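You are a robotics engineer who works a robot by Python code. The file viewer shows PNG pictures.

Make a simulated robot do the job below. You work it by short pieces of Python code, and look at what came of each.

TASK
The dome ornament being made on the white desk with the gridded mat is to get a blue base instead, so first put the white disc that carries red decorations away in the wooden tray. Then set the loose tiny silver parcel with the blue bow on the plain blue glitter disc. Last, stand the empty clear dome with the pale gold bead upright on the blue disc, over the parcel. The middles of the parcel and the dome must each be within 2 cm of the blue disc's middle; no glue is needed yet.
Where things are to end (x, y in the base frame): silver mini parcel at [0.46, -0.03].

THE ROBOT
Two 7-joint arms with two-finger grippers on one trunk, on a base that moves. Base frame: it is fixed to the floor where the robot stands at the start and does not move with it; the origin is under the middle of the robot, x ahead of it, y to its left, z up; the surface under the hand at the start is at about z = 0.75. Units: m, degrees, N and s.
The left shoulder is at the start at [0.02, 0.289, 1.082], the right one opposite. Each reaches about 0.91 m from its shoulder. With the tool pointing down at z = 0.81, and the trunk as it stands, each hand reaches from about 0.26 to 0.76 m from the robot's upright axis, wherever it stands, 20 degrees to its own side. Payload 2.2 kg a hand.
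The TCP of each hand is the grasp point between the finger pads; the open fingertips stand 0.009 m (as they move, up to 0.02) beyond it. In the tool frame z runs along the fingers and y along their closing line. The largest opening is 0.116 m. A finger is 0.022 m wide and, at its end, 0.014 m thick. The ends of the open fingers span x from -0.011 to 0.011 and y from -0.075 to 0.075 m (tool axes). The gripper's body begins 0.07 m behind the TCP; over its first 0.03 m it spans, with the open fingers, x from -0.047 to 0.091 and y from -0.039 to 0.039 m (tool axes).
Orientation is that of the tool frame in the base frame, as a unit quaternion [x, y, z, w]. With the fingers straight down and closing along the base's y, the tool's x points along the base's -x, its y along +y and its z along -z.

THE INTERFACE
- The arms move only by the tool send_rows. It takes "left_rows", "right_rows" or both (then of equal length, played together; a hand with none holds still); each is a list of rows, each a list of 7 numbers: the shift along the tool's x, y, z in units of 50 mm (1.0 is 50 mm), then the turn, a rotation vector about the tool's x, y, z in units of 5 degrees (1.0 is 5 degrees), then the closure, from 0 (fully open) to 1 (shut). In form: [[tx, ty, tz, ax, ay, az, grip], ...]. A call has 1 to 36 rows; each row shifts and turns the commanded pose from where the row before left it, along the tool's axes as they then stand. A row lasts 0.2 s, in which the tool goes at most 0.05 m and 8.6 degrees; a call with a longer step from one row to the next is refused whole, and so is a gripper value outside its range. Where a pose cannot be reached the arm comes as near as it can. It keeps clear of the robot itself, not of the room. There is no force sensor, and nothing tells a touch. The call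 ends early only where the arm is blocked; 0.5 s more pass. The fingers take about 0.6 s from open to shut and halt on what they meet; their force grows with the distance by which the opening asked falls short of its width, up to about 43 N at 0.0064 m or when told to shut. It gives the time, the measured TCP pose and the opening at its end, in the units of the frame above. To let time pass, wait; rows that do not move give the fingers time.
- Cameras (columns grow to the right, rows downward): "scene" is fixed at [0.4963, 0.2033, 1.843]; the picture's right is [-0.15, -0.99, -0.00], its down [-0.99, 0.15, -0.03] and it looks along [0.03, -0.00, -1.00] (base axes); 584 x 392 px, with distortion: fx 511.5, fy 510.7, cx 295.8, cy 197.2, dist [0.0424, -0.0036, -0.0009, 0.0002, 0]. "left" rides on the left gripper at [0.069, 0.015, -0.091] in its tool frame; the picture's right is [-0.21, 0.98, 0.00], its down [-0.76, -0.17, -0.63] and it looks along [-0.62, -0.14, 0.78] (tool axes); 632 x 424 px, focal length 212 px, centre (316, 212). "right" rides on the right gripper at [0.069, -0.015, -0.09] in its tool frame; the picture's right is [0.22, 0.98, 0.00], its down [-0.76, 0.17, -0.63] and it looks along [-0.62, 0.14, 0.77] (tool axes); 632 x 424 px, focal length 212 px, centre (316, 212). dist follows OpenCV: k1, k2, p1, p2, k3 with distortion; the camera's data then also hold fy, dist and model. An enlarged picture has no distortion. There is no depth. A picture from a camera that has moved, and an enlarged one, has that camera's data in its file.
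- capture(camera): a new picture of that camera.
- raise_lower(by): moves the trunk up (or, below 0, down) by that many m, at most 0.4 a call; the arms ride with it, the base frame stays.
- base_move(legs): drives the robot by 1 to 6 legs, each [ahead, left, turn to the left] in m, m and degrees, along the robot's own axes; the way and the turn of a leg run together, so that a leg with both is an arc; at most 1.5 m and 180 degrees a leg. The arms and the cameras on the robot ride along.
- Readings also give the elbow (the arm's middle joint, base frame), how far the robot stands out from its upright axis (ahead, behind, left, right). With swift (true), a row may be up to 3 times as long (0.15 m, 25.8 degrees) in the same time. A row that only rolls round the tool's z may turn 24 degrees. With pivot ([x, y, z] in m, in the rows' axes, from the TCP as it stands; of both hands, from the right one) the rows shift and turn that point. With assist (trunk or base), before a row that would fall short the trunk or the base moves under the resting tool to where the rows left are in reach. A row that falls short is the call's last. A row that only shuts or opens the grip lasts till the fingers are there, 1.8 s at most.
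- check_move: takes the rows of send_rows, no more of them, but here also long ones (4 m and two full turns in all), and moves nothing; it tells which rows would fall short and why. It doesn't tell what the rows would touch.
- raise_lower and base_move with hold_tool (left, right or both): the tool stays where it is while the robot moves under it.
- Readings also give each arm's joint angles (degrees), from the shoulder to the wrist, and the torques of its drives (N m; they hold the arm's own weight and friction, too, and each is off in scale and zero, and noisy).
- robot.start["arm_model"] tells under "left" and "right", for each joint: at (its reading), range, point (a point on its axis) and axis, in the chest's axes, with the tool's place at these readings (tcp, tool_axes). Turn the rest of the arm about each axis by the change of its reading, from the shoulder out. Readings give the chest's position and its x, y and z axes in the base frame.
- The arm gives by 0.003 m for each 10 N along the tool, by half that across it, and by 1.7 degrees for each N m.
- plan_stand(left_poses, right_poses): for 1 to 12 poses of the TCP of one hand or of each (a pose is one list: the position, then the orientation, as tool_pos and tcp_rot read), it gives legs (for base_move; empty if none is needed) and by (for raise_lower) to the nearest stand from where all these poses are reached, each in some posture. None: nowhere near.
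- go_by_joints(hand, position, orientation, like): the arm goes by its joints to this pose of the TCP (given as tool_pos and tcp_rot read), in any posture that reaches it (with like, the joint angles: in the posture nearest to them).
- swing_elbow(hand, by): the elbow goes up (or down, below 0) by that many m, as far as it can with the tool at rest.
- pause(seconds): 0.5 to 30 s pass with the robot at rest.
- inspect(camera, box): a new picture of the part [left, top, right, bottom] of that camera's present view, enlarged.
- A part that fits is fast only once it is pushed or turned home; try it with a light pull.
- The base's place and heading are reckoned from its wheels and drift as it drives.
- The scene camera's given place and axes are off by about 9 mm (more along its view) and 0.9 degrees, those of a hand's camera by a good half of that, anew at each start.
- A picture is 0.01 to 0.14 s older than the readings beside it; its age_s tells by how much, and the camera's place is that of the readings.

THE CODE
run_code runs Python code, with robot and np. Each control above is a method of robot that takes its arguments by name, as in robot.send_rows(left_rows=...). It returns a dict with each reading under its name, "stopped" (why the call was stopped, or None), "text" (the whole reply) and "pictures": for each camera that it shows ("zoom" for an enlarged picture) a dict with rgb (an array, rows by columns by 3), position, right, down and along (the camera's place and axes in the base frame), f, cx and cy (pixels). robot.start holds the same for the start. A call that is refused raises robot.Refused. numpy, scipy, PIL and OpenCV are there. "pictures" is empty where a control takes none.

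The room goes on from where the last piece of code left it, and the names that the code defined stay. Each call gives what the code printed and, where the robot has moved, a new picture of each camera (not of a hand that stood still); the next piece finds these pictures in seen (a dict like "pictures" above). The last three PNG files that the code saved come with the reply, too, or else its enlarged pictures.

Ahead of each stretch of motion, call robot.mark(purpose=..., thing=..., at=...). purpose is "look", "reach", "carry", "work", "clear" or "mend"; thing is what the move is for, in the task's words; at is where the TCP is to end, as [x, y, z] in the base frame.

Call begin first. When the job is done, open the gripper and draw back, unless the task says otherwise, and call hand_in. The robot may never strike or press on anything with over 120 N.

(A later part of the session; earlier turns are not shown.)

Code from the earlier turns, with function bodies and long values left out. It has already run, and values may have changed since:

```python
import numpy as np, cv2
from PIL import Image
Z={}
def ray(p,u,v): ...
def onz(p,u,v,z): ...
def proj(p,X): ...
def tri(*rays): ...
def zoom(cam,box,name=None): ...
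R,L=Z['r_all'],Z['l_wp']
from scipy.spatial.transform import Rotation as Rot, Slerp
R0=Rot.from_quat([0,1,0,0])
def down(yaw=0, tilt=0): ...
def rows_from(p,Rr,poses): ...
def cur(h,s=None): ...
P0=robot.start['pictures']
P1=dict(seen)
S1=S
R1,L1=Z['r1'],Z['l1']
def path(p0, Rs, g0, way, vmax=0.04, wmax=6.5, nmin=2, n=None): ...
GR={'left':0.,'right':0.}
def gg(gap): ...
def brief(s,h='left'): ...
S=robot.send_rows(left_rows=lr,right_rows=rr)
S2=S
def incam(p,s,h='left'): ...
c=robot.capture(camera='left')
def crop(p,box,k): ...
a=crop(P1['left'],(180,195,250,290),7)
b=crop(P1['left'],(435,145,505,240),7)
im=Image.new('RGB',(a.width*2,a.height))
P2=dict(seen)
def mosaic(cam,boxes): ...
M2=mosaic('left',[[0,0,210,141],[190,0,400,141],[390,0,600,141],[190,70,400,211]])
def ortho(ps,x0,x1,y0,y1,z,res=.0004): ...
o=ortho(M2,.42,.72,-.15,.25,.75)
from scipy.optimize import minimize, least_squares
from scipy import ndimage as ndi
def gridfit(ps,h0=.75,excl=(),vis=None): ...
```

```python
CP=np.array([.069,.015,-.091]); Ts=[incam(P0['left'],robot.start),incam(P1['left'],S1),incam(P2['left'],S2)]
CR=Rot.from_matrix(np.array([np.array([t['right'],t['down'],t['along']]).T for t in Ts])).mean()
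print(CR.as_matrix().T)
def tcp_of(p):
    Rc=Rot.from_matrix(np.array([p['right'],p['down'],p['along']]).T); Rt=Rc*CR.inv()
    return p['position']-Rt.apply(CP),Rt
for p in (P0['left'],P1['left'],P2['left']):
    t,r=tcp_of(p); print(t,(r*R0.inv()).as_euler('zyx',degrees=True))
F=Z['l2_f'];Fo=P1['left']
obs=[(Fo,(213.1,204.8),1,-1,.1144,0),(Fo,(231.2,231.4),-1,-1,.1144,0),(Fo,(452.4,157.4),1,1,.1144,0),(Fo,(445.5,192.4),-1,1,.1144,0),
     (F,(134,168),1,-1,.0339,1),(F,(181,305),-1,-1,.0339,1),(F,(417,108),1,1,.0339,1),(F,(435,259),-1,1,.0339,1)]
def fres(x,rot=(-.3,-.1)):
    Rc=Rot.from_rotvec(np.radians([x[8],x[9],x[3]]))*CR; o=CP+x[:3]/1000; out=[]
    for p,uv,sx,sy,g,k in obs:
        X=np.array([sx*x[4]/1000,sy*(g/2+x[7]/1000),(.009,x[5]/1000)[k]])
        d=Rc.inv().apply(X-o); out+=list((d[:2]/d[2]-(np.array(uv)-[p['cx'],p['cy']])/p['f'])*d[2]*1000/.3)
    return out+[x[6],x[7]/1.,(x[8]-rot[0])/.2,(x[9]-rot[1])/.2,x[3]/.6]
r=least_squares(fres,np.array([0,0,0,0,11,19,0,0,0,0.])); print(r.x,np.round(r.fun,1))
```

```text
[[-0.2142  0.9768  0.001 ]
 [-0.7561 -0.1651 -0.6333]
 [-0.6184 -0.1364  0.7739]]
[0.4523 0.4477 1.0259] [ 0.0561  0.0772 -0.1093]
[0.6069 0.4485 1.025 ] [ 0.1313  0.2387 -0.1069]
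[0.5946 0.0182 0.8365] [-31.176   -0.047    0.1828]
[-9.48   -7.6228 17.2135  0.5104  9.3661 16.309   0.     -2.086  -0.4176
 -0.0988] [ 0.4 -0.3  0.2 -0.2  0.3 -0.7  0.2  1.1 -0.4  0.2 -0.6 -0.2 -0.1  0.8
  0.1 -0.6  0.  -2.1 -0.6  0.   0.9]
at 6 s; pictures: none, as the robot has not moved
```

```python
def tool_pic(p,dp=np.zeros(3),dr=np.zeros(3)):
    q=dict(p); M=(Rot.from_rotvec(np.radians(dr))*CR).as_matrix().T
    q['position']=CP+dp; q['right'],q['down'],q['along']=M; return q
for p,uv,sx,sy,g,k in obs:
    print(uv,[onz(tool_pic(p),*uv,z)[:2]*1000 for z in ((0,.009) if k==0 else (.01,.02))])
# knuckle-side pad corners (root of pad)
for uv in [(180+205/7-.5,195+410/7-.5),(435+225/7-.5,145+465/7-.5),(180+372/7-.5,195+590/7-.5)]:
    print(uv,[onz(tool_pic(Fo),*uv,z)[:2]*1000 for z in (-.02,-.03)])
zoom('left',[215,150,455,311],'l2_ff')
```

```text
(213.1, 204.8) [array([ 13.0765, -54.3484]), array([  7.5456, -61.207 ])]
(231.2, 231.4) [array([ -7.5594, -54.0691]), array([-15.1312, -60.9001])]
(452.4, 157.4) [array([14.5365, 66.9844]), array([ 9.15  , 72.1258])]
(445.5, 192.4) [array([-5.209 , 67.0603]), array([-12.5483,  72.2092])]
(134, 168) [array([ 12.7145, -10.0526]), array([  7.1417, -12.533 ])]
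(181, 305) [array([-8.4472, -9.8201]), array([-16.1152, -12.2775])]
(417, 108) [array([13.3995, 23.2183]), array([ 7.8945, 24.032 ])]
(435, 259) [array([-8.08  , 23.2723]), array([-15.7117,  24.0913])]
(208.78571428571428, 253.07142857142856) [array([ -2.6753, -57.4113]), array([  7.4198, -47.2126])]
(466.64285714285717, 210.92857142857144) [array([-1.0158, 66.0976]), array([ 8.8456, 58.9008])]
(232.64285714285714, 278.7857142857143) [array([-26.6386, -55.9639]), array([-13.1684, -45.969 ])]
at 6 s; pictures: 043_zoom.png
```

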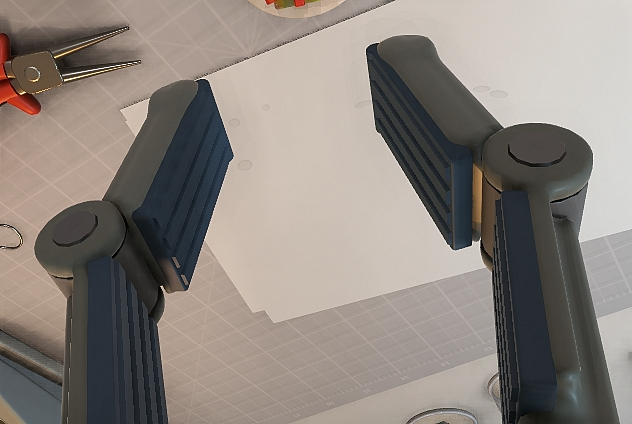

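```python
DP=np.array([-.0015,-.0057,.0052]); DR=np.array([-.3,-.1,0.])
def fix(p):
    t,r=tcp_of(p); q=dict(p); M=(r*Rot.from_rotvec(np.radians(DR))*CR).as_matrix().T
    q['position']=t+r.apply(CP+DP); q['right'],q['down'],q['along']=M; return q
print(gridfit([fix(p) for p in M2]))
def circ(p,pts,z):
    X=np.array([onz(p,*uv,z)[:2] for uv in pts]); s=np.linalg.lstsq(np.c_[2*X,np.ones(len(X))],(X**2).sum(1),rcond=None)[0]
    return np.array([s[0],s[1],z]),np.sqrt(s[2]+s[0]**2+s[1]**2)
A=fix(Z['l2_disc']); zt=.7505
C,rad=circ(A,[(135,230),(479,205),(318,41),(298,393),(190,98),(424,337),(185,342),(430,90)],zt); print(C,rad)
def reg(p,pts):
    c,r=circ(p,pts,zt); q=dict(p); q['position']=p['position']+C-c; print('shift',C-c,r); return q
B=reg(Z['s_white'],[(175,194),(424,194),(300,69),(300,317)])
E=reg(fix(L1),[(246,322),(267,302),(365,378),(343,397)])
G=reg(R1,[(161,340),(267,339),(216,284),(213,395)])
for n,a,b in [('knot',(300,317),(335,157)),('c1',(234,268),(357,214)),('c2',(346,241),(279,183)),('c3',(365,349),(308,106)),('c4',(256,374),(386,138)),('tree',(368,191),(247,194)),('tree2',(284,189),(296,231))]:
    print(n,tri(ray(A,*a),ray(B,*b)))
print('knot',tri(ray(A,300,317),ray(E,279,372),ray(B,335,157)))
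print('cuff',tri(ray(A,397,207),ray(E,328,359),ray(B,240,173)))
for z in (.760,.761,.762):
    c=np.array([onz(A,*uv,z) for uv in [(234,268),(346,241),(365,349),(256,374)]]); print(c.mean(0),np.linalg.norm(c-np.roll(c,1,0),axis=1),np.degrees(np.arctan2(*(c[1]-c[0]+c[2]-c[3])[1::-1])))
print('blue',circ(fix(Z['l2_blue']),[(105,90),(380,395),(480,290),(180,272),(400,96),(134,6)],zt))
Image.fromarray(L1['rgb'][280:410,230:390]).resize((960,780),Image.BICUBIC).save('c.png')
```

```text
(array([-0.0489,  0.0941, -0.6757, -8.1665]), np.float64(-9.315437657506742), 369542)
[0.5896 0.0307 0.7505] 0.02295659530599844
shift [-0.0204  0.0195  0.    ] 0.02314945009610716
shift [-0.0035 -0.0006  0.    ] 0.023101027896556995
shift [0.0067 0.0069 0.    ] 0.02327663958901568
knot (array([0.5939, 0.0251, 0.7624]), [0.0002068201049173465, 0.00020682010491738376])
c1 (array([0.5828, 0.0233, 0.764 ]), [9.234911956343803e-05, 9.23491195634919e-05])
c2 (array([0.5909, 0.0357, 0.761 ]), [0.0002992944510045099, 0.0002992944510045015])
c3 (array([0.6043, 0.0279, 0.7593]), [0.0002753749533941181, 0.00027537495339407045])
c4 (array([0.596 , 0.0151, 0.7614]), [0.0001191845838423555, 0.00011918458384237088])
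tree (array([0.5908, 0.0404, 0.7517]), [0.00019545942030030532, 0.00019545942030031938])
tree2 (array([0.5823, 0.033 , 0.7549]), [0.00015081594056214463, 0.00015081594056214558])
knot (array([0.5934, 0.0254, 0.7641]), [0.00016745995839447704, 0.00034767671829443966, 0.0004274166966377658])
cuff (array([0.5943, 0.0418, 0.7545]), [0.00016484935004912164, 0.00012084217882589611, 0.00023858642441497362])
[0.5939 0.025  0.76  ] [0.0148 0.0148 0.0148 0.0152] 59.863550075097955
[0.5936 0.0252 0.761 ] [0.0147 0.0147 0.0147 0.0151] 59.863550075097926
[0.5933 0.0254 0.762 ] [0.0146 0.0146 0.0146 0.015 ] 59.86355007509811
blue (array([ 0.4645, -0.0259,  0.7505]), np.float64(0.02315274047541459))
at 6 s; pictures: c.png
```

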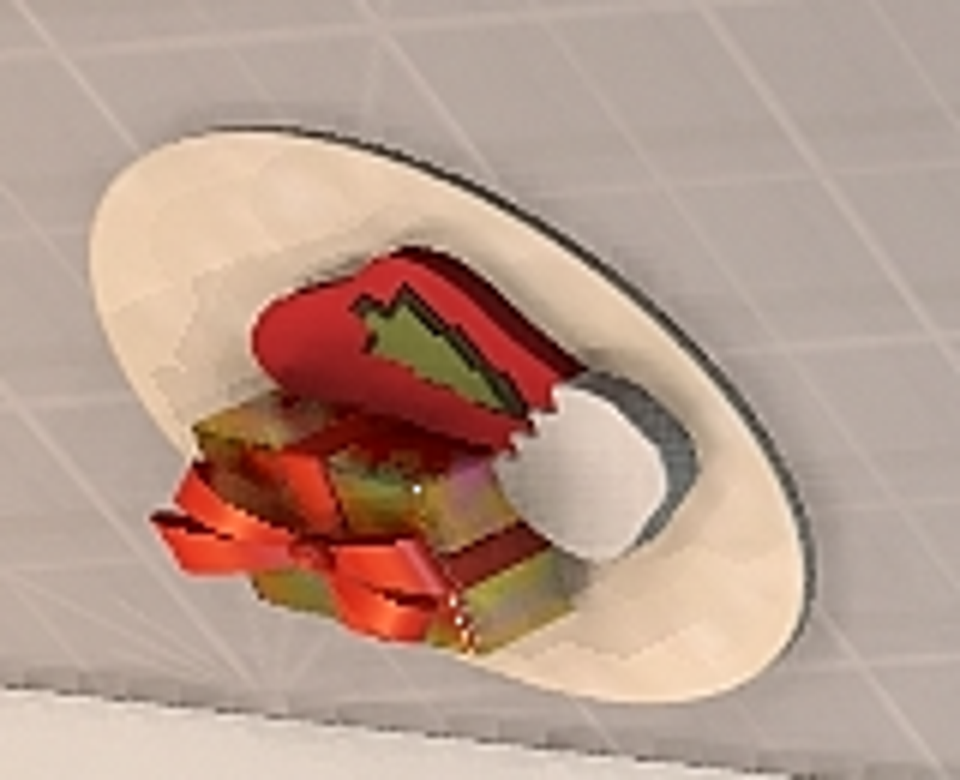

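```python
def pose_now():
    p=robot.capture(camera='left')['pictures']['left']; return tcp_of(p)
def go(way,tail=(),**kw):
    global S
    t,r=pose_now()
    rows=path(t,r,GR['left'],way,**kw)+[[0]*6+[g] for g in tail]
    S=robot.send_rows(left_rows=rows); GR['left']=rows[-1][6]; brief(S)
    t,r=pose_now(); print('cam-tcp',t,(r*R0.inv()).as_euler('zyx',degrees=True).round(2),len(rows),'rows')
robot.mark(purpose='reach',thing='white disc with red decorations',at=[0.5935,0.0253,0.773])
go([([.5935,.0253,.80],down(-30.1),gg(.029)),([.5935,.0253,.783],down(-30.1),gg(.029))],vmax=.02)
z=zoom('left',[260,120,400,214],'l3')
```

```text
None t 7.9 [0.5925 0.0213 0.7832] ypr [-30.02  -0.08  -0.14] gap 0.0282 
 q [127.1, -15.8, 29.1, 99.3, -28.8, -30.3, 25.0] 
 tq [13.18, 5.37, 2.35, -6.06, 0.0, 0.24, 0.12] elbow [0.4668, 0.1723, 1.2675] chest [0.1567, -0.002, 1.0796]
cam-tcp [0.5934 0.0223 0.783 ] [-29.98  -0.11  -0.1 ] 5 rows
at 8 s; pictures: scene, left, 047_zoom.png
```

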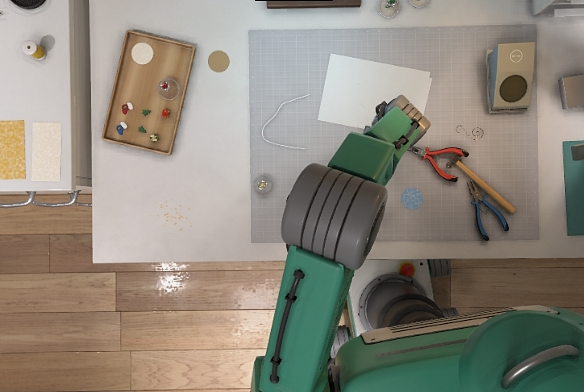

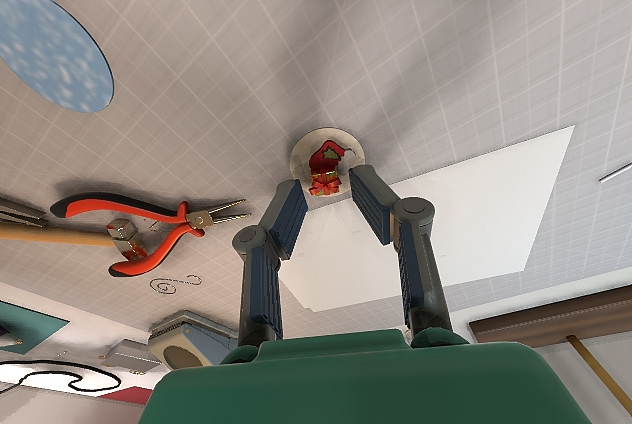

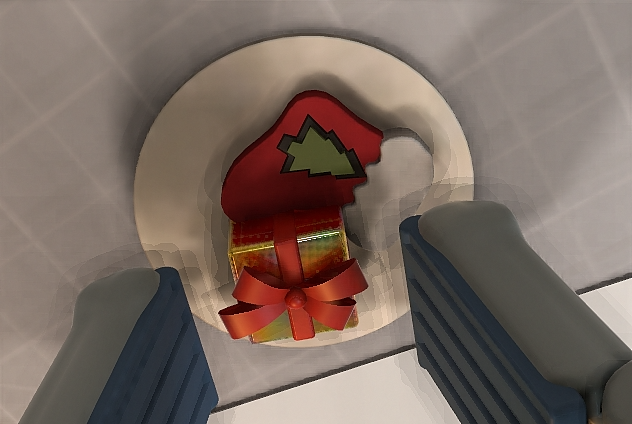

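```python
T3=tool_pic(Z['l3'],DP,DR)
def circ_r(p,pts,rad,z0):
    from scipy.optimize import brentq
    z=brentq(lambda z:circ(p,pts,z)[1]-rad,z0-.03,z0+.03); return circ(p,pts,z)[0]
c=circ_r(T3,[(134,190),(300,35),(473,190),(310,348),(180,88),(430,87),(200,320)],.023,.033); print('disc in tool',c*1000)
zt_=c[2]-.0112
cc=np.array([onz(T3,*uv,zt_) for uv in [(231,252),(345,229),(358,325),(251,343)]]); print(cc*1000,cc.mean(0)*1000)
for z in (.015,.017,.019):
    print(z,[(onz(T3,*uv,z)[:2]*1000).round(1) for uv in [(177,270),(218,402),(400,224),(419,366)]])
print('world',circ(fix(Z['l3']),[(134,190),(300,35),(473,190),(310,348),(180,88),(430,87),(200,320)],.7505))
```

```text
disc in tool [ 6.6564  3.3667 32.2982]
[[ 8.594  -5.9762 21.0982]
 [ 8.6815  8.6665 21.0982]
 [-5.9443  8.1512 21.0982]
 [-5.6965 -6.5279 21.0982]] [ 1.4087  1.0784 21.0982]
0.015 [array([ 11. , -12.1]), array([-10. , -12.1]), array([11.3, 15.1]), array([-9.9, 15.1])]
0.017 [array([  9.8, -12.5]), array([-11.6, -12.5]), array([10.2, 15.2]), array([-11.4,  15.2])]
0.019 [array([  8.7, -12.9]), array([-13.1, -12.9]), array([ 9.1, 15.3]), array([-13. ,  15.3])]
world (array([0.5895, 0.0284, 0.7505]), np.float64(0.023048671194044457))
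at 8 s; pictures: none, as the robot has not moved
```

```python
def rel(rows):
    global S
    S=robot.send_rows(left_rows=[[float(a) for a in r] for r in rows]); GR['left']=rows[-1][6]; brief(S)
g=GR['left']
rel([[.02,-.004,.13,0,0,0,g],[0,0,.07,0,0,0,gg(.024)],[0,0,0,0,0,0,gg(.016)],[0,0,0,0,0,0,gg(.009)]])
z=zoom('left',[260,140,400,234],'l4')
```

```text
None t 9.3 [0.5925 0.0231 0.7759] ypr [-30.02  -0.11  -0.03] gap 0.0144 
 q [126.3, -16.2, 28.4, 99.1, -28.8, -29.5, 25.0] 
 tq [11.45, 4.14, 1.37, -4.8, -0.11, 0.34, 0.11] elbow [0.4651, 0.1769, 1.2643] chest [0.156, -0.0011, 1.081]
at 9 s; pictures: scene, left, 050_zoom.png
```

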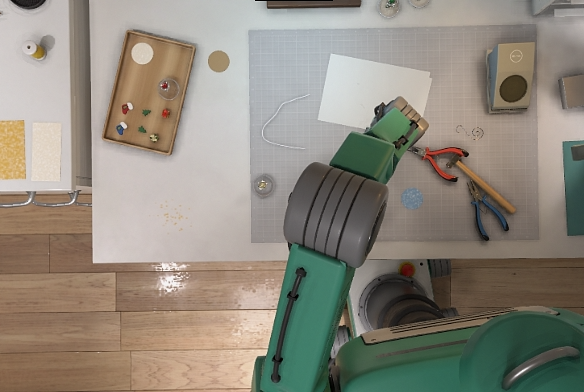

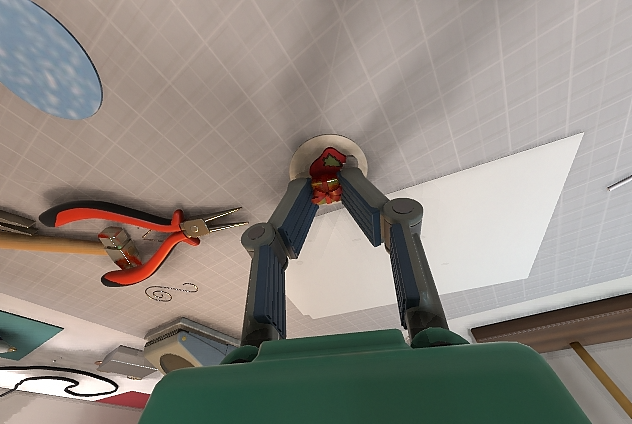

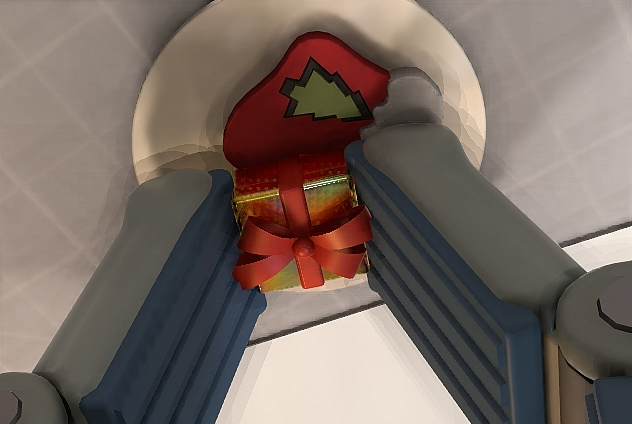

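```python
T4=tool_pic(Z['l4'],DP,DR)
print('disc in tool',circ_r(T4,[(132,140),(485,130),(300,292),(160,52),(450,30),(350,286)],.023,.025)*1000)
S4=S; print(pose_now()[0])
robot.mark(purpose='carry',thing='white disc with red decorations',at=[0.80,0.51,0.78])
g=GR['left']
rel([[0,0,-.1,0,0,0,g],[0,0,-.3,0,0,0,g],[0,0,-.4,0,0,0,g]])
z=zoom('left',[260,120,400,214],'l5')
```

```text
disc in tool [ 5.7696  3.6729 24.9251]
[0.593  0.0249 0.7759]
None t 10.4 [0.5923 0.0246 0.8119] ypr [-29.91  -0.02  -0.36] gap 0.0144 
 q [130.6, -13.9, 30.9, 100.8, -27.6, -32.8, 23.9] 
 tq [12.43, 6.13, 2.44, -7.32, 0.0, 0.11, 0.07] elbow [0.4542, 0.19, 1.2896] chest [0.157, -0.0019, 1.0802]
at 10 s; pictures: scene, left, 054_zoom.png
```

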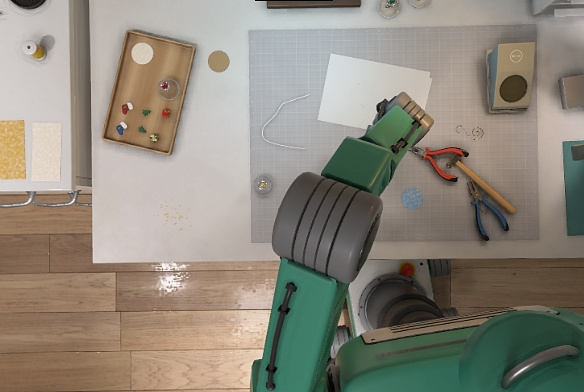

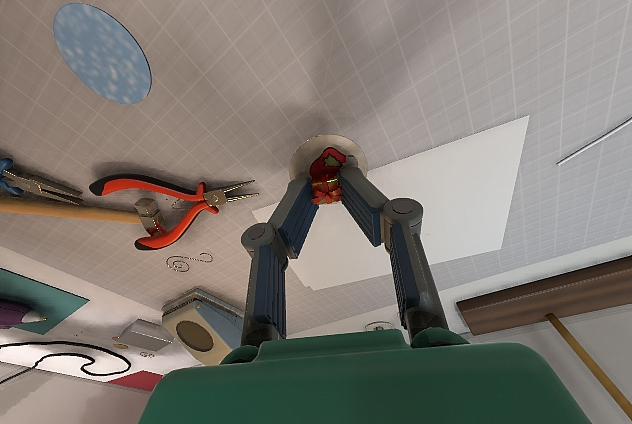

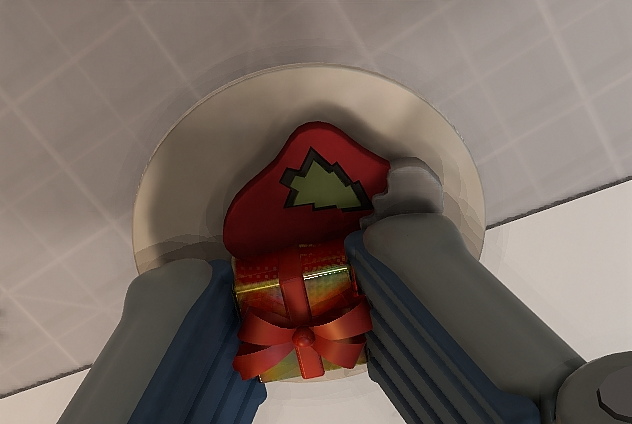

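```python
TT=fix(Z['l1_tray'])
def blob_outline(p,seed,thr=22):
    rgb=cv2.GaussianBlur(p['rgb'],(3,3),0); m=np.zeros((rgb.shape[0]+2,rgb.shape[1]+2),np.uint8)
    cv2.floodFill(rgb.copy(),m,seed,0,(thr,)*3,(thr,)*3,4|cv2.FLOODFILL_MASK_ONLY|cv2.FLOODFILL_FIXED_RANGE|(1<<8))
    m=m[1:-1,1:-1].copy(); c=max(cv2.findContours(m,cv2.RETR_EXTERNAL,cv2.CHAIN_APPROX_NONE)[0],key=len)[:,0]
    return c.astype(float)
pw=blob_outline(TT,(306,350),35); print(len(pw),circ(TT,pw,.754))
tn=blob_outline(TT,(72,340),25); print('tan',circ(TT,tn,.7495))
for n,uv in [('dome',(227,262)),('stock r',(378,198)),('cuff',(365,208)),('tree',(309,188)),('parcel',(237,188)),('wallL',(436,200)),('wallL2',(385,295)),('wallR',(180,260))]: print(n,onz(TT,*uv,.755))
o=ortho([TT],.60,.93,.35,.65,.754,.0005); Image.fromarray(o).save('o.png')
```

```text
164 (array([0.8605, 0.4931, 0.754 ]), np.float64(0.02243455335263479))
tan (array([0.8204, 0.3366, 0.7495]), np.float64(0.022642031741122445))
dome [0.7754 0.4508 0.755 ]
stock r [0.7504 0.5432 0.755 ]
cuff [0.7554 0.5356 0.755 ]
tree [0.7354 0.5045 0.755 ]
parcel [0.7266 0.464  0.755 ]
wallL [0.7589 0.5762 0.755 ]
wallL2 [0.8222 0.5467 0.755 ]
wallR [0.7678 0.4225 0.755 ]
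at 10 s; pictures: o.png
```

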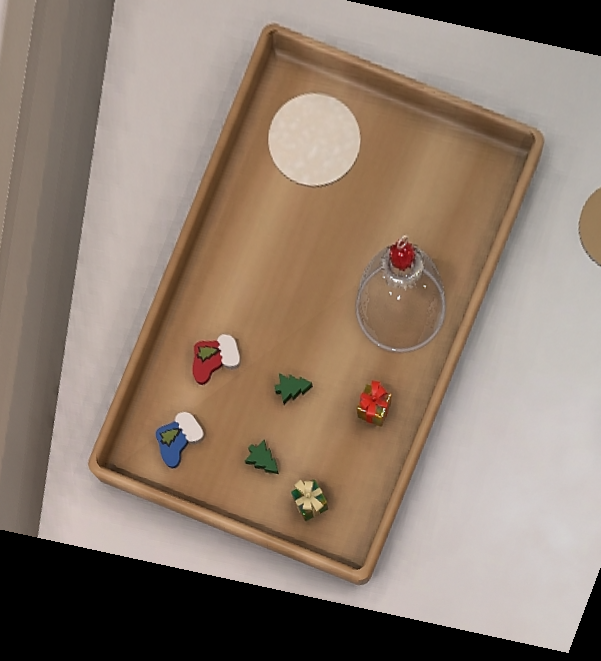

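```python
g=GR['left']
go([([.63,.11,.855],down(-22),g),([.785,.47,.855],down(12),g),([.8035,.506,.812],down(15),g)],vmax=.04)
z=zoom('left',[230,70,430,260],'l6')
```

```text
None t 14.9 [0.8017 0.5037 0.8148] ypr [14.82 -0.13 -0.1 ] gap 0.0144 
 q [109.0, 25.5, 12.3, 48.3, -22.4, -61.6, 5.3] 
 tq [16.51, -5.13, 2.32, -10.82, 0.05, 0.1, 0.08] elbow [0.4964, 0.4403, 1.1588] chest [0.1572, 0.0008, 1.08]
cam-tcp [0.8022 0.5039 0.8144] [14.91  0.11 -0.09] 16 rows
at 15 s; pictures: scene, left, 059_zoom.png
```

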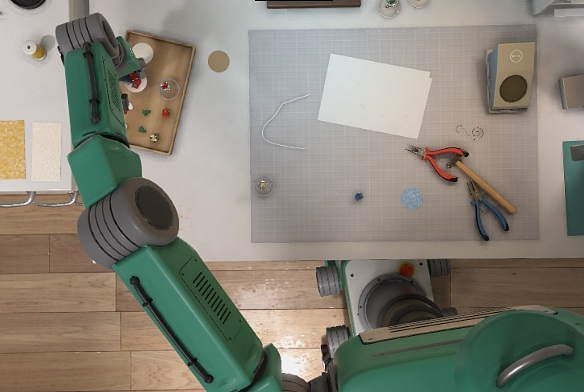

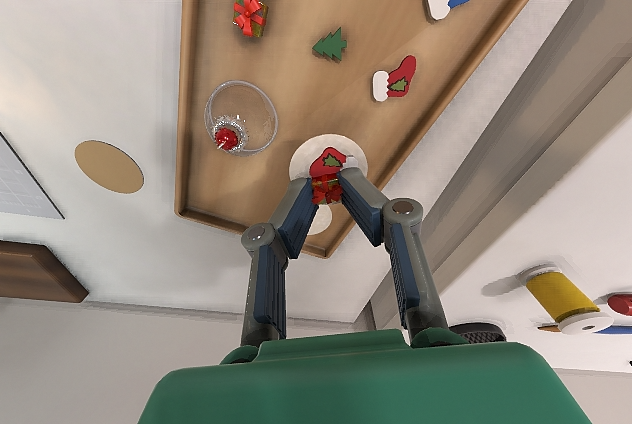

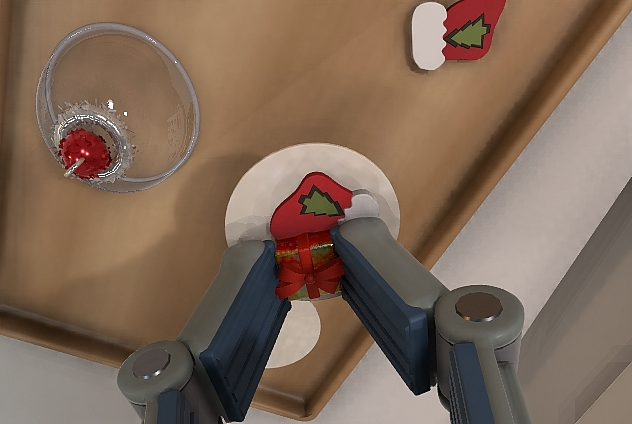

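```python
A=fix(Z['l6']); F6=fix(seen['left'])
tn2=blob_outline(F6,(108,166),25); print('tan',circ_r(F6,tn2,.0229,.75), circ_r(TT,tn,.0228,.75), 'white',circ_r(TT,pw,.0228,.75))
print('cuff',tri(ray(A,429,36),ray(TT,365,208)))
print('tree',tri(ray(F6,331,46),ray(TT,311,188)))
print('dome base',tri(ray(A,123,104),ray(TT,227,262)))
print('tan tri',tri(ray(F6,*proj(F6,circ(F6,tn2,.75)[0])),ray(TT,*proj(TT,circ(TT,tn,.75)[0]))))
for z in (.752,.755,.758):
    print(z,'dome',circ(A,[(102,22),(200,120),(46,70),(160,178),(175,55),(190,155)],z),'white',circ(A,[(321,328),(278,368),(305,356),(314,308)],z))
a=zoom('left',[190,60,300,170],'l6a');b=zoom('left',[280,190,350,270],'l6b')
```

```text
tan [0.8236 0.3322 0.7442] [0.8223 0.3358 0.747 ] white [0.8657 0.4937 0.7482]
cuff (array([0.7544, 0.5352, 0.7567]), [5.8527539473123404e-05, 5.8527539473218536e-05])
tree (array([0.737 , 0.5052, 0.7527]), [0.0007243671820613535, 0.0007243671820613113])
dome base (array([0.7756, 0.4508, 0.7547]), [2.5923923084606052e-05, 2.5923923084400718e-05])
tan tri (array([0.8215, 0.3361, 0.748 ]), [3.1985985853477486e-05, 3.1985985853624836e-05])
0.752 dome (array([0.7779, 0.4501, 0.752 ]), np.float64(0.022471644976247616)) white (array([0.8627, 0.4935, 0.752 ]), np.float64(0.02305563481690793))
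0.755 dome (array([0.777, 0.451, 0.755]), np.float64(0.022017068192370405)) white (array([0.8601, 0.4935, 0.755 ]), np.float64(0.022589244557699534))
0.758 dome (array([0.7761, 0.4519, 0.758 ]), np.float64(0.021562491408483084)) white (array([0.8575, 0.4936, 0.758 ]), np.float64(0.02212285429847574))
at 15 s; pictures: 061_zoom.png, 062_zoom.png
```

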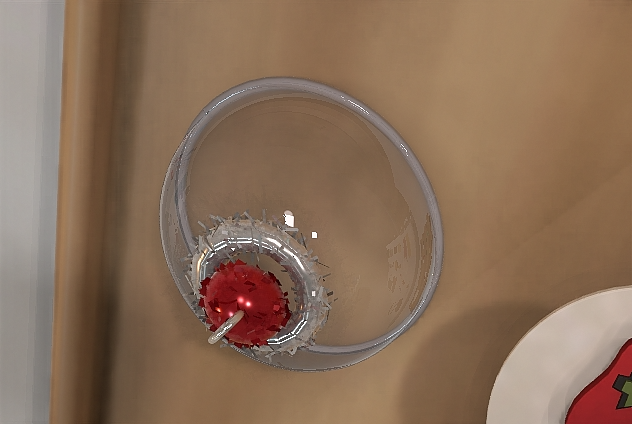

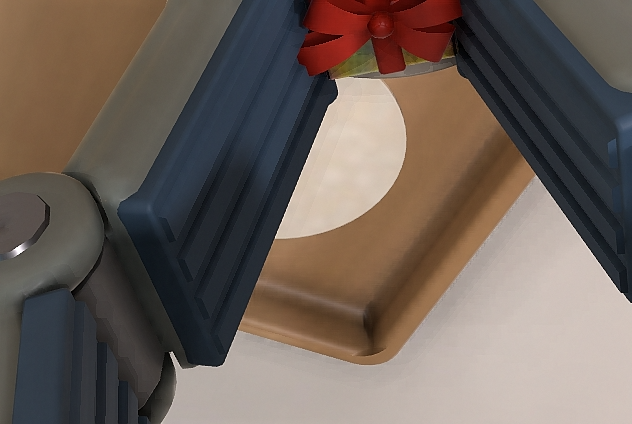

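```python
g=GR['left']
robot.mark(purpose='carry',thing='white disc with red decorations',at=[0.8025,0.504,0.778])
rel([[0,0,.25,0,0,0,g],[0,0,.28,0,0,0,g],[0,0,.14,0,0,0,g],[0,0,.06,0,0,0,g]])
print(pose_now()[0])
z=zoom('left',[230,100,430,234],'l7')
```

```text
None t 16.0 [0.8052 0.5055 0.778 ] ypr [14.82 -0.11  0.01] gap 0.0144 
 q [104.0, 25.1, 13.1, 45.0, -21.4, -60.0, 4.4] 
 tq [16.86, -4.27, 1.86, -9.24, -0.02, 0.33, 0.1] elbow [0.5024, 0.4396, 1.1309] chest [0.1571, 0.0008, 1.0801]
[0.8042 0.5048 0.7787]
at 16 s; pictures: scene, left, 065_zoom.png
```

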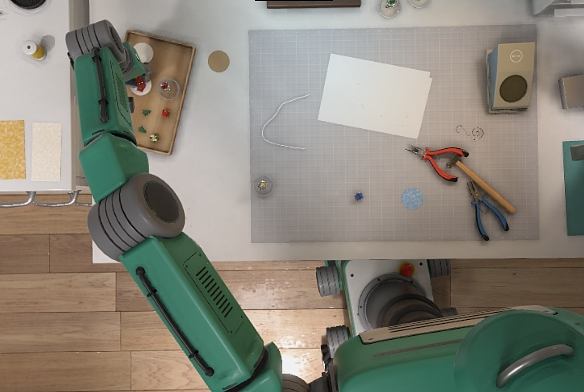

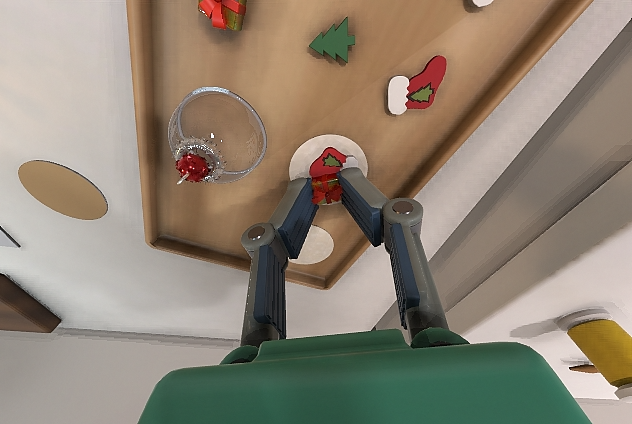

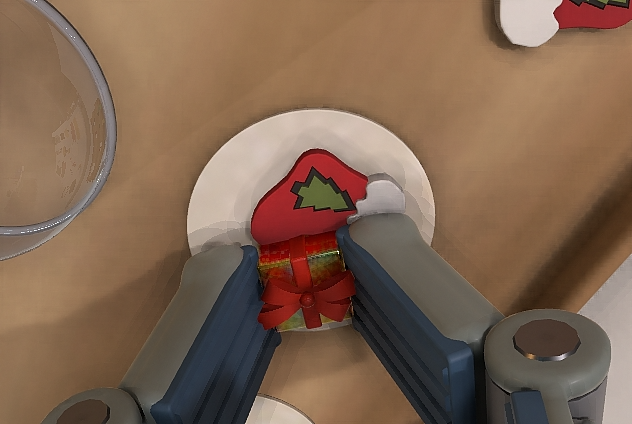

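```python
F7=fix(seen['left']); A7=fix(Z['l7'])
print('cuff',tri(ray(F7,398,95),ray(TT,365,208),ray(A,429,36)),'dome',tri(ray(F7,223,131),ray(TT,227,262)))
print('parcel',onz(R,423,201,.763)+[.006,.0085,0],onz(fix(L1),158,67,.763)+[-.0035,-.0006,0])
PB=np.array([.486,.087])
t,r=pose_now(); g=gg(.029)
rows1=[[0,0,0,0,0,0,gg(.021)],[0,0,-.12,0,0,0,gg(.025)],[0,0,-.45,0,0,0,g]]
t1=t+r.apply([0,0,-.57*.05])
rows2=path(t1,r,g,[([.785,.478,.85],down(15),g),([.52,.135,.85],down(19),g),([PB[0],PB[1],.80],down(20),g)])
print(len(rows2),robot.check_move(left_rows=rows1+rows2)['text'])
robot.mark(purpose='clear',thing='white disc with red decorations',at=[float(a) for a in t1])
rel(rows1)
robot.mark(purpose='reach',thing='silver parcel with the blue bow',at=[.486,.087,.80])
rel(rows2)
z=zoom('left',[260,110,400,204],'l8'); z=zoom('scene',[90,20,240,165],'tray2')
```

```text
cuff (array([0.7546, 0.5352, 0.7563]), [0.00016315467519674093, 9.155936652325361e-05, 0.00015720901119532205]) dome (array([0.7752, 0.451 , 0.7549]), [0.00030266557950390794, 0.0003026655795038778])
parcel [0.4857 0.0867 0.763 ] [0.4866 0.0876 0.763 ]
17 every row is in reach
None t 17.5 [0.8042 0.5039 0.8057] ypr [14.82  0.   -0.  ] gap 0.0271 
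 q [107.5, 25.0, 12.1, 47.0, -21.7, -61.5, 4.9] 
 tq [16.7, -4.92, 2.32, -10.67, 0.09, 0.1, 0.06] elbow [0.4994, 0.4379, 1.1528] chest [0.157, 0.0007, 1.08]
None t 22.7 [0.4878 0.0857 0.7977] ypr [19.92 -0.23  0.04] gap 0.0271 
 q [137.0, -11.8, 30.6, 125.2, -48.4, -17.0, 96.9] 
 tq [10.2, 5.01, 1.67, -3.43, -0.06, 0.25, 0.07] elbow [0.4331, 0.2023, 1.3267] chest [0.1552, -0.0016, 1.0808]
at 23 s; pictures: scene, left, 071_zoom.png, 072_zoom.png
```

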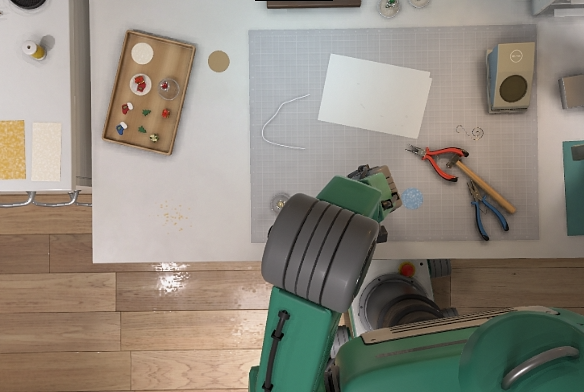

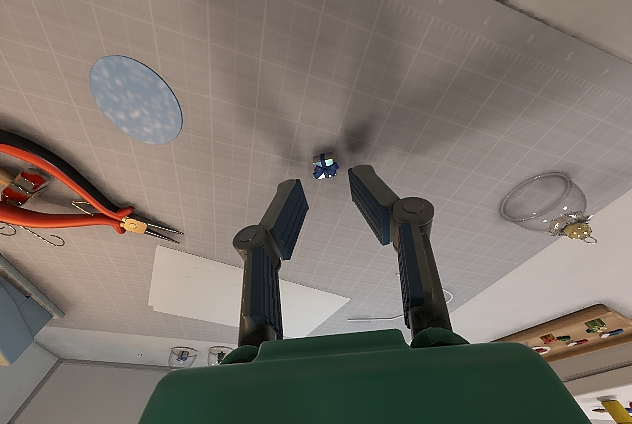

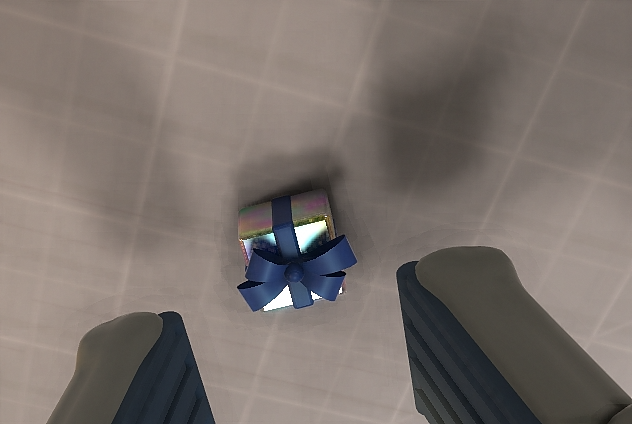

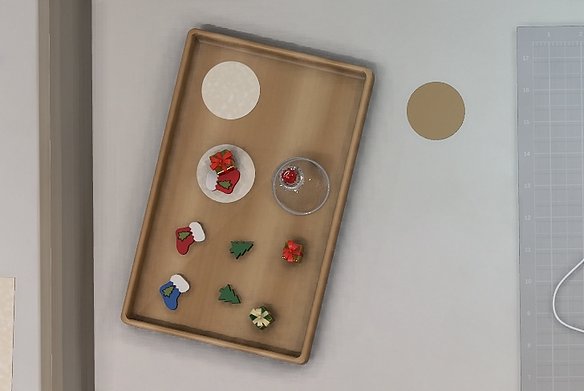

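```python
P8=dict(seen); F8=fix(P8['left'])
print('dome now',onz(F8,536,196,.7505),'before',onz(fix(Z['l1_dome']),337,203,.7505))
print('blue',circ(F8,[(90,78),(183,122),(112,55),(160,144)],.7505))
print(np.array(rows2).round(2))
z=zoom('scene',[230,160,320,225],'s_d2'); z=zoom('left',[485,155,615,255],'l8_dome'); z=zoom('right',[440,100,632,230],'r8')
```

```text
dome now [0.4925 0.2517 0.7505] before [0.5435 0.283  0.7505]
blue (array([ 0.4635, -0.0236,  0.7505]), np.float64(0.023056172980608185))
[[ 0.09 -0.08 -0.2  -0.   -0.   -0.    0.75]
 [ 0.29 -0.24 -0.58 -0.01 -0.01 -0.01  0.75]
 [ 0.43 -0.35 -0.07 -0.   -0.   -0.05  0.75]
 [ 0.51 -0.39  0.    0.    0.   -0.07  0.75]
 [ 0.57 -0.43  0.    0.    0.   -0.07  0.75]
 [ 0.62 -0.45  0.    0.    0.   -0.07  0.75]
 [ 0.66 -0.47  0.    0.    0.   -0.07  0.75]
 [ 0.68 -0.48  0.    0.    0.   -0.07  0.75]
 [ 0.69 -0.48  0.    0.    0.   -0.07  0.75]
 [ 0.69 -0.47  0.    0.    0.   -0.07  0.75]
 [ 0.67 -0.46  0.    0.    0.   -0.07  0.75]
 [ 0.64 -0.44  0.    0.    0.   -0.07  0.75]
 [ 0.6  -0.41  0.    0.    0.   -0.07  0.75]
 [ 0.54 -0.38  0.02  0.    0.   -0.08  0.75]
 [ 0.48 -0.34  0.45  0.    0.   -0.1   0.75]
 [ 0.28 -0.2   0.4   0.    0.   -0.06  0.75]
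 [ 0.09 -0.07  0.12  0.    0.   -0.02  0.75]]
at 23 s; pictures: 074_zoom.png, 075_zoom.png, 076_zoom.png
```

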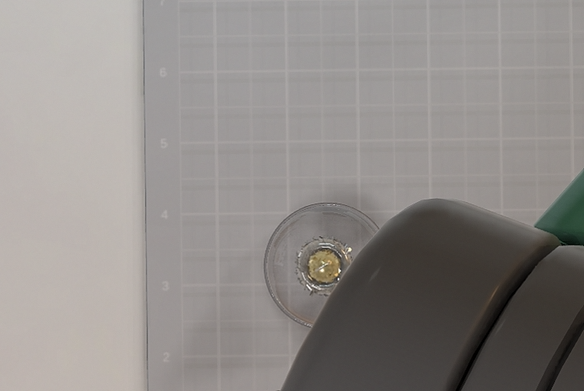

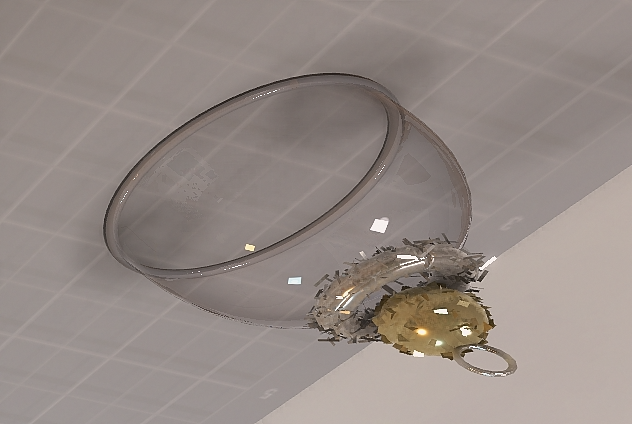

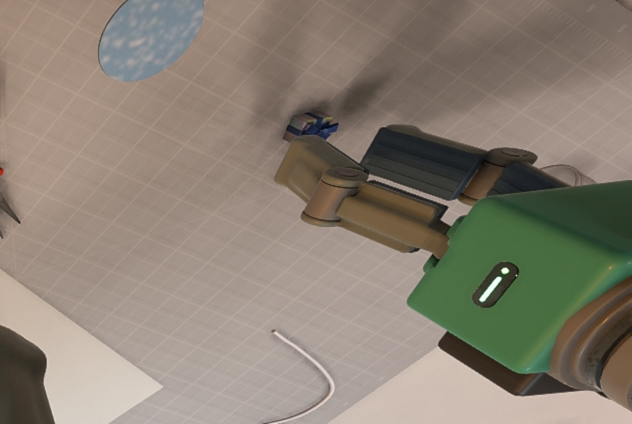

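```python
a=P0['scene']['rgb'];b=P8['scene']['rgb']
d=np.clip(np.abs(a.astype(int)-b.astype(int))*4,0,255).astype(np.uint8)
Image.fromarray(np.vstack([b[:270],d[:270]])).resize((1168,1080),Image.BICUBIC).save('diff.png')
M8=[Z.setdefault('m8_%d'%i,zoom('left',bx)) for i,bx in enumerate([[0,0,260,174],[200,0,460,174],[370,50,630,224]])]
print(gridfit([fix(p) for p in M8],excl=[((.4925,.2517),.05),((.487,.087),.03),((.4635,-.024),.03)]))
t,r=pose_now(); print(t)
T8=tool_pic(Z['l8'],DP,DR)
for h in (.009,.010,.011):
    zt_=t[2]-.7493-h
    cc=np.array([onz(T8,*uv,zt_) for uv in [(240,238),(331,215),(345,294),(254,313)]]); e=cc[1]-cc[0]+cc[2]-cc[3]
    print(h,cc.mean(0)*1000,np.linalg.norm(cc-np.roll(cc,1,0),axis=1)*1000,np.degrees(np.arctan2(-e[0],e[1])))
print('bottom edge',[onz(T8,*uv,t[2]-.7493)*1000 for uv in [(240,209),(325,189)]])
print('knot',tri(ray(fix(Z['l8']),294,272),ray(E,158,67)))
```

```text
(array([-4.2793,  0.4667,  8.6799,  3.1757]), np.float64(-0.8247219843831669), 281736)
[0.4883 0.0862 0.7972]
0.009 [ 1.7842  1.3106 38.9399] [12.3807 13.1963 12.7798 13.8319] -1.8765894987624154
0.01 [ 2.311   1.3747 37.9399] [12.2815 13.0905 12.6773 13.7211] -1.8765894987624123
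0.011 [ 2.8378  1.4387 36.9399] [12.1822 12.9847 12.5749 13.6102] -1.876589498762439
bottom edge [array([ 8.0069, -5.1033, 47.9399]), array([ 8.3544,  7.79  , 47.9399])]
knot (array([0.486 , 0.0865, 0.7616]), [0.000527122185835284, 0.0005271221858352634])
at 23 s; pictures: diff.png
```

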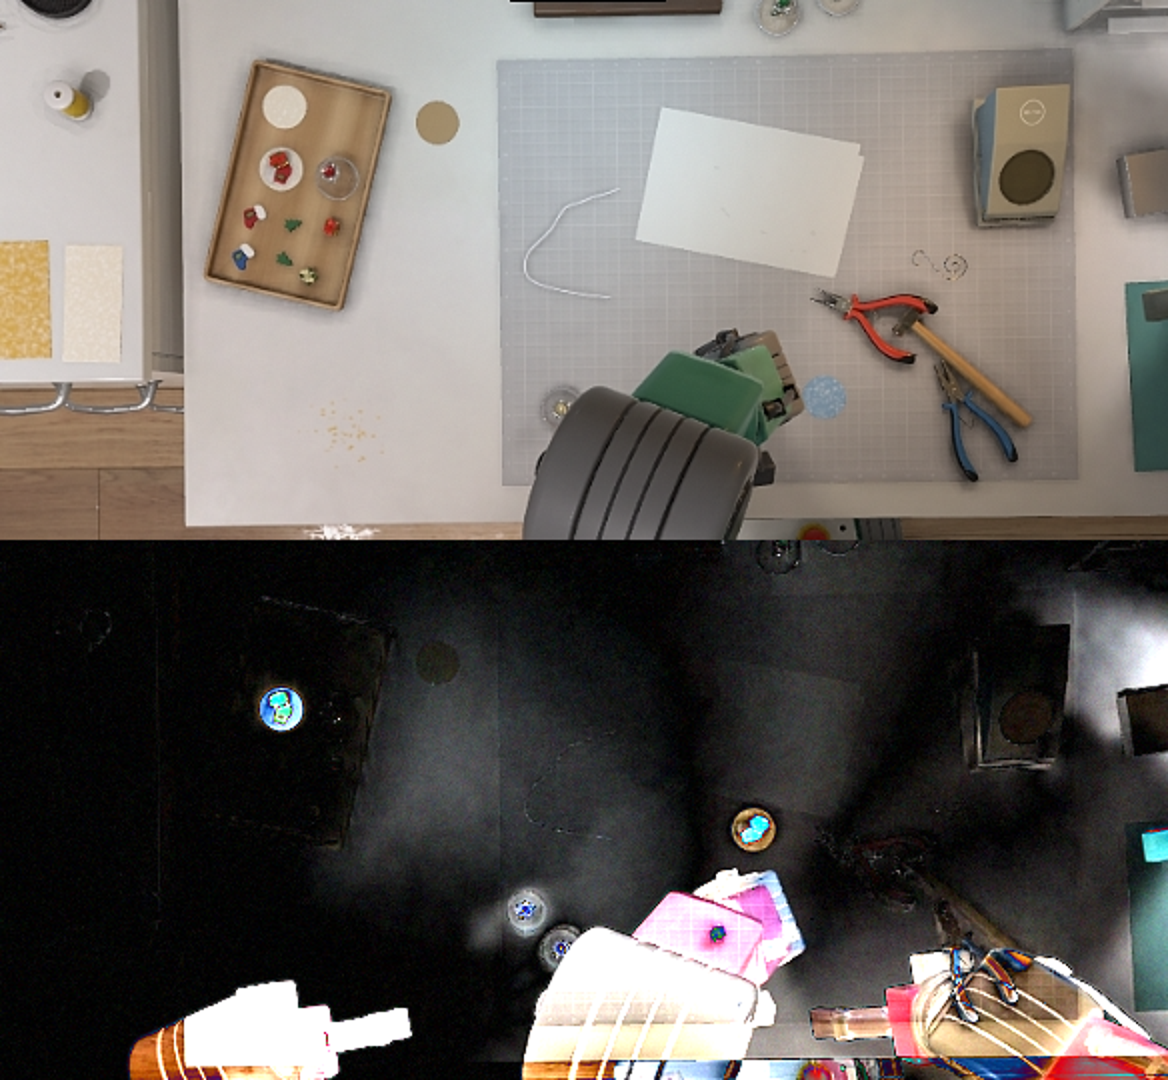

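```python
g=GR['left']
robot.mark(purpose='reach',thing='silver parcel with the blue bow',at=[.486,.0865,.771])
rel([[.03,0,.22,0,0,-.2,g],[.02,0,.2,0,0,-.15,gg(.025)],[0,0,.10,0,0,0,gg(.022)],[0,0,0,0,0,0,gg(.015)],[0,0,0,0,0,0,gg(.008)]])
print(pose_now()[0])
z=zoom('left',[260,140,400,234],'l9')
```

```text
None t 25.3 [0.4848 0.0852 0.7721] ypr [21.9   0.07  0.34] gap 0.012 
 q [134.5, -16.2, 27.9, 124.2, -47.4, -12.8, 99.3] 
 tq [9.68, 4.51, 1.59, -2.91, 0.01, 0.32, 0.1] elbow [0.4381, 0.172, 1.3035] chest [0.1549, -0.0016, 1.0808]
[0.4832 0.0851 0.7719]
at 25 s; pictures: scene, left, 083_zoom.png
```

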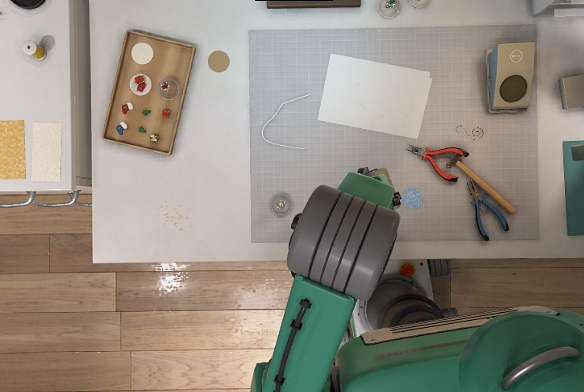

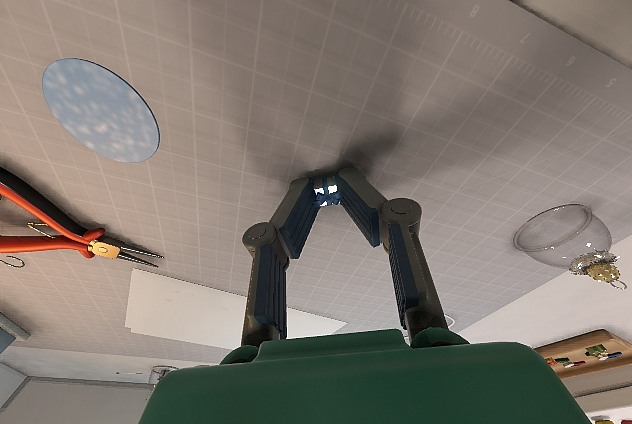

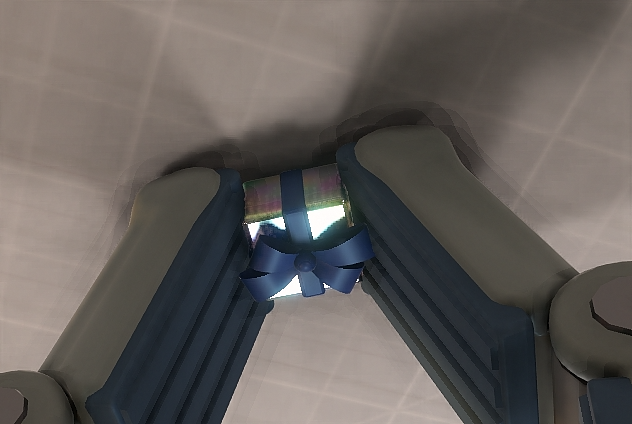

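```python
zb=zoom('left',[25,45,185,175],'l9b')
def blue_outline(p):
    rgb=cv2.GaussianBlur(p['rgb'],(3,3),0).astype(int); m=((rgb[...,2]-rgb[...,0])>-4).astype(np.uint8)
    m=cv2.morphologyEx(m,cv2.MORPH_OPEN,np.ones((5,5)));c=max(cv2.findContours(m,cv2.RETR_EXTERNAL,cv2.CHAIN_APPROX_NONE)[0],key=cv2.contourArea)
    return c[:,0].astype(float)
bo=blue_outline(zb)[::6]; Tb=tool_pic(zb,DP,DR)
cb=circ_r(Tb,bo,.0231,.021); print('blue in tool',cb*1000,circ(Tb,bo,.0214),'world',circ(fix(zb),bo,.7505))
T9=tool_pic(Z['l9'],DP,DR)
cc=np.array([onz(T9,*uv,.0126) for uv in [(246,222),(348,202),(360,282),(262,302)]]); print(cc*1000,cc.mean(0)*1000)
print([onz(T9,*uv,.0226)*1000 for uv in [(245,183),(338,164)]])
```

```text
blue in tool [ 61.0205 -95.8947  22.9578] (array([ 0.0611, -0.0944,  0.0214]), np.float64(0.02276911878840577)) world (array([ 0.4615, -0.0248,  0.7505]), np.float64(0.02261036929007795))
[[ 4.7394 -4.8781 12.6   ]
 [ 4.8658  7.7577 12.6   ]
 [-7.3881  7.4299 12.6   ]
 [-7.8356 -5.5528 12.6   ]] [-1.4046  1.1892 12.6   ]
[array([ 4.306, -5.121, 22.6  ]), array([ 4.4614,  7.2152, 22.6   ])]
at 25 s; pictures: 085_zoom.png
```

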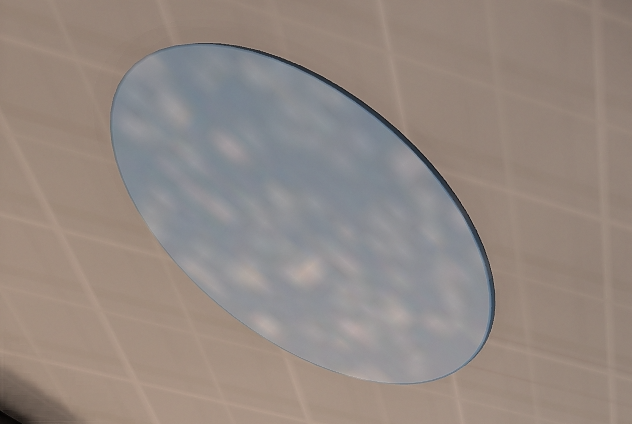

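```python
t,r=pose_now(); g=GR['left']
d=r.apply([.0624,-.0962,0]); d[2]=0; tg=t+d+[0,0,.0013]
print(tg)
rows=path(t,r,g,[(t+d*.04+[0,0,.018],r,g),(t+d*.5+[0,0,.035],r,g),(t+d*.99+[0,0,.016],r,g),(tg,r,g)],vmax=.022)
print(np.array(rows).round(2)[:,:3],robot.check_move(left_rows=rows)['text'])
robot.mark(purpose='carry',thing='silver parcel with the blue bow',at=[float(a) for a in tg])
rel(rows); print(pose_now()[0])
z=zoom('left',[260,125,400,219],'l10')
```

```text
[ 0.4613 -0.0274  0.7732]
[[ 0.01 -0.01 -0.14]
 [ 0.07 -0.1  -0.28]
 [ 0.2  -0.31 -0.18]
 [ 0.26 -0.4  -0.1 ]
 [ 0.25 -0.38  0.01]
 [ 0.27 -0.42  0.12]
 [ 0.17 -0.26  0.2 ]
 [ 0.02 -0.03  0.22]
 [ 0.   -0.    0.1 ]] every row is in reach
None t 28.4 [ 0.4629 -0.0272  0.7735] ypr [21.9   0.04  0.22] gap 0.012 
 q [115.9, -8.5, 52.6, 113.4, -76.8, -44.0, 129.1] 
 tq [11.35, 3.73, 5.49, -3.06, 0.03, 0.23, 0.07] elbow [0.502, 0.2109, 1.2215] chest [0.1554, -0.002, 1.0803]
[ 0.4615 -0.0259  0.773 ]
at 28 s; pictures: scene, left, 090_zoom.png
```

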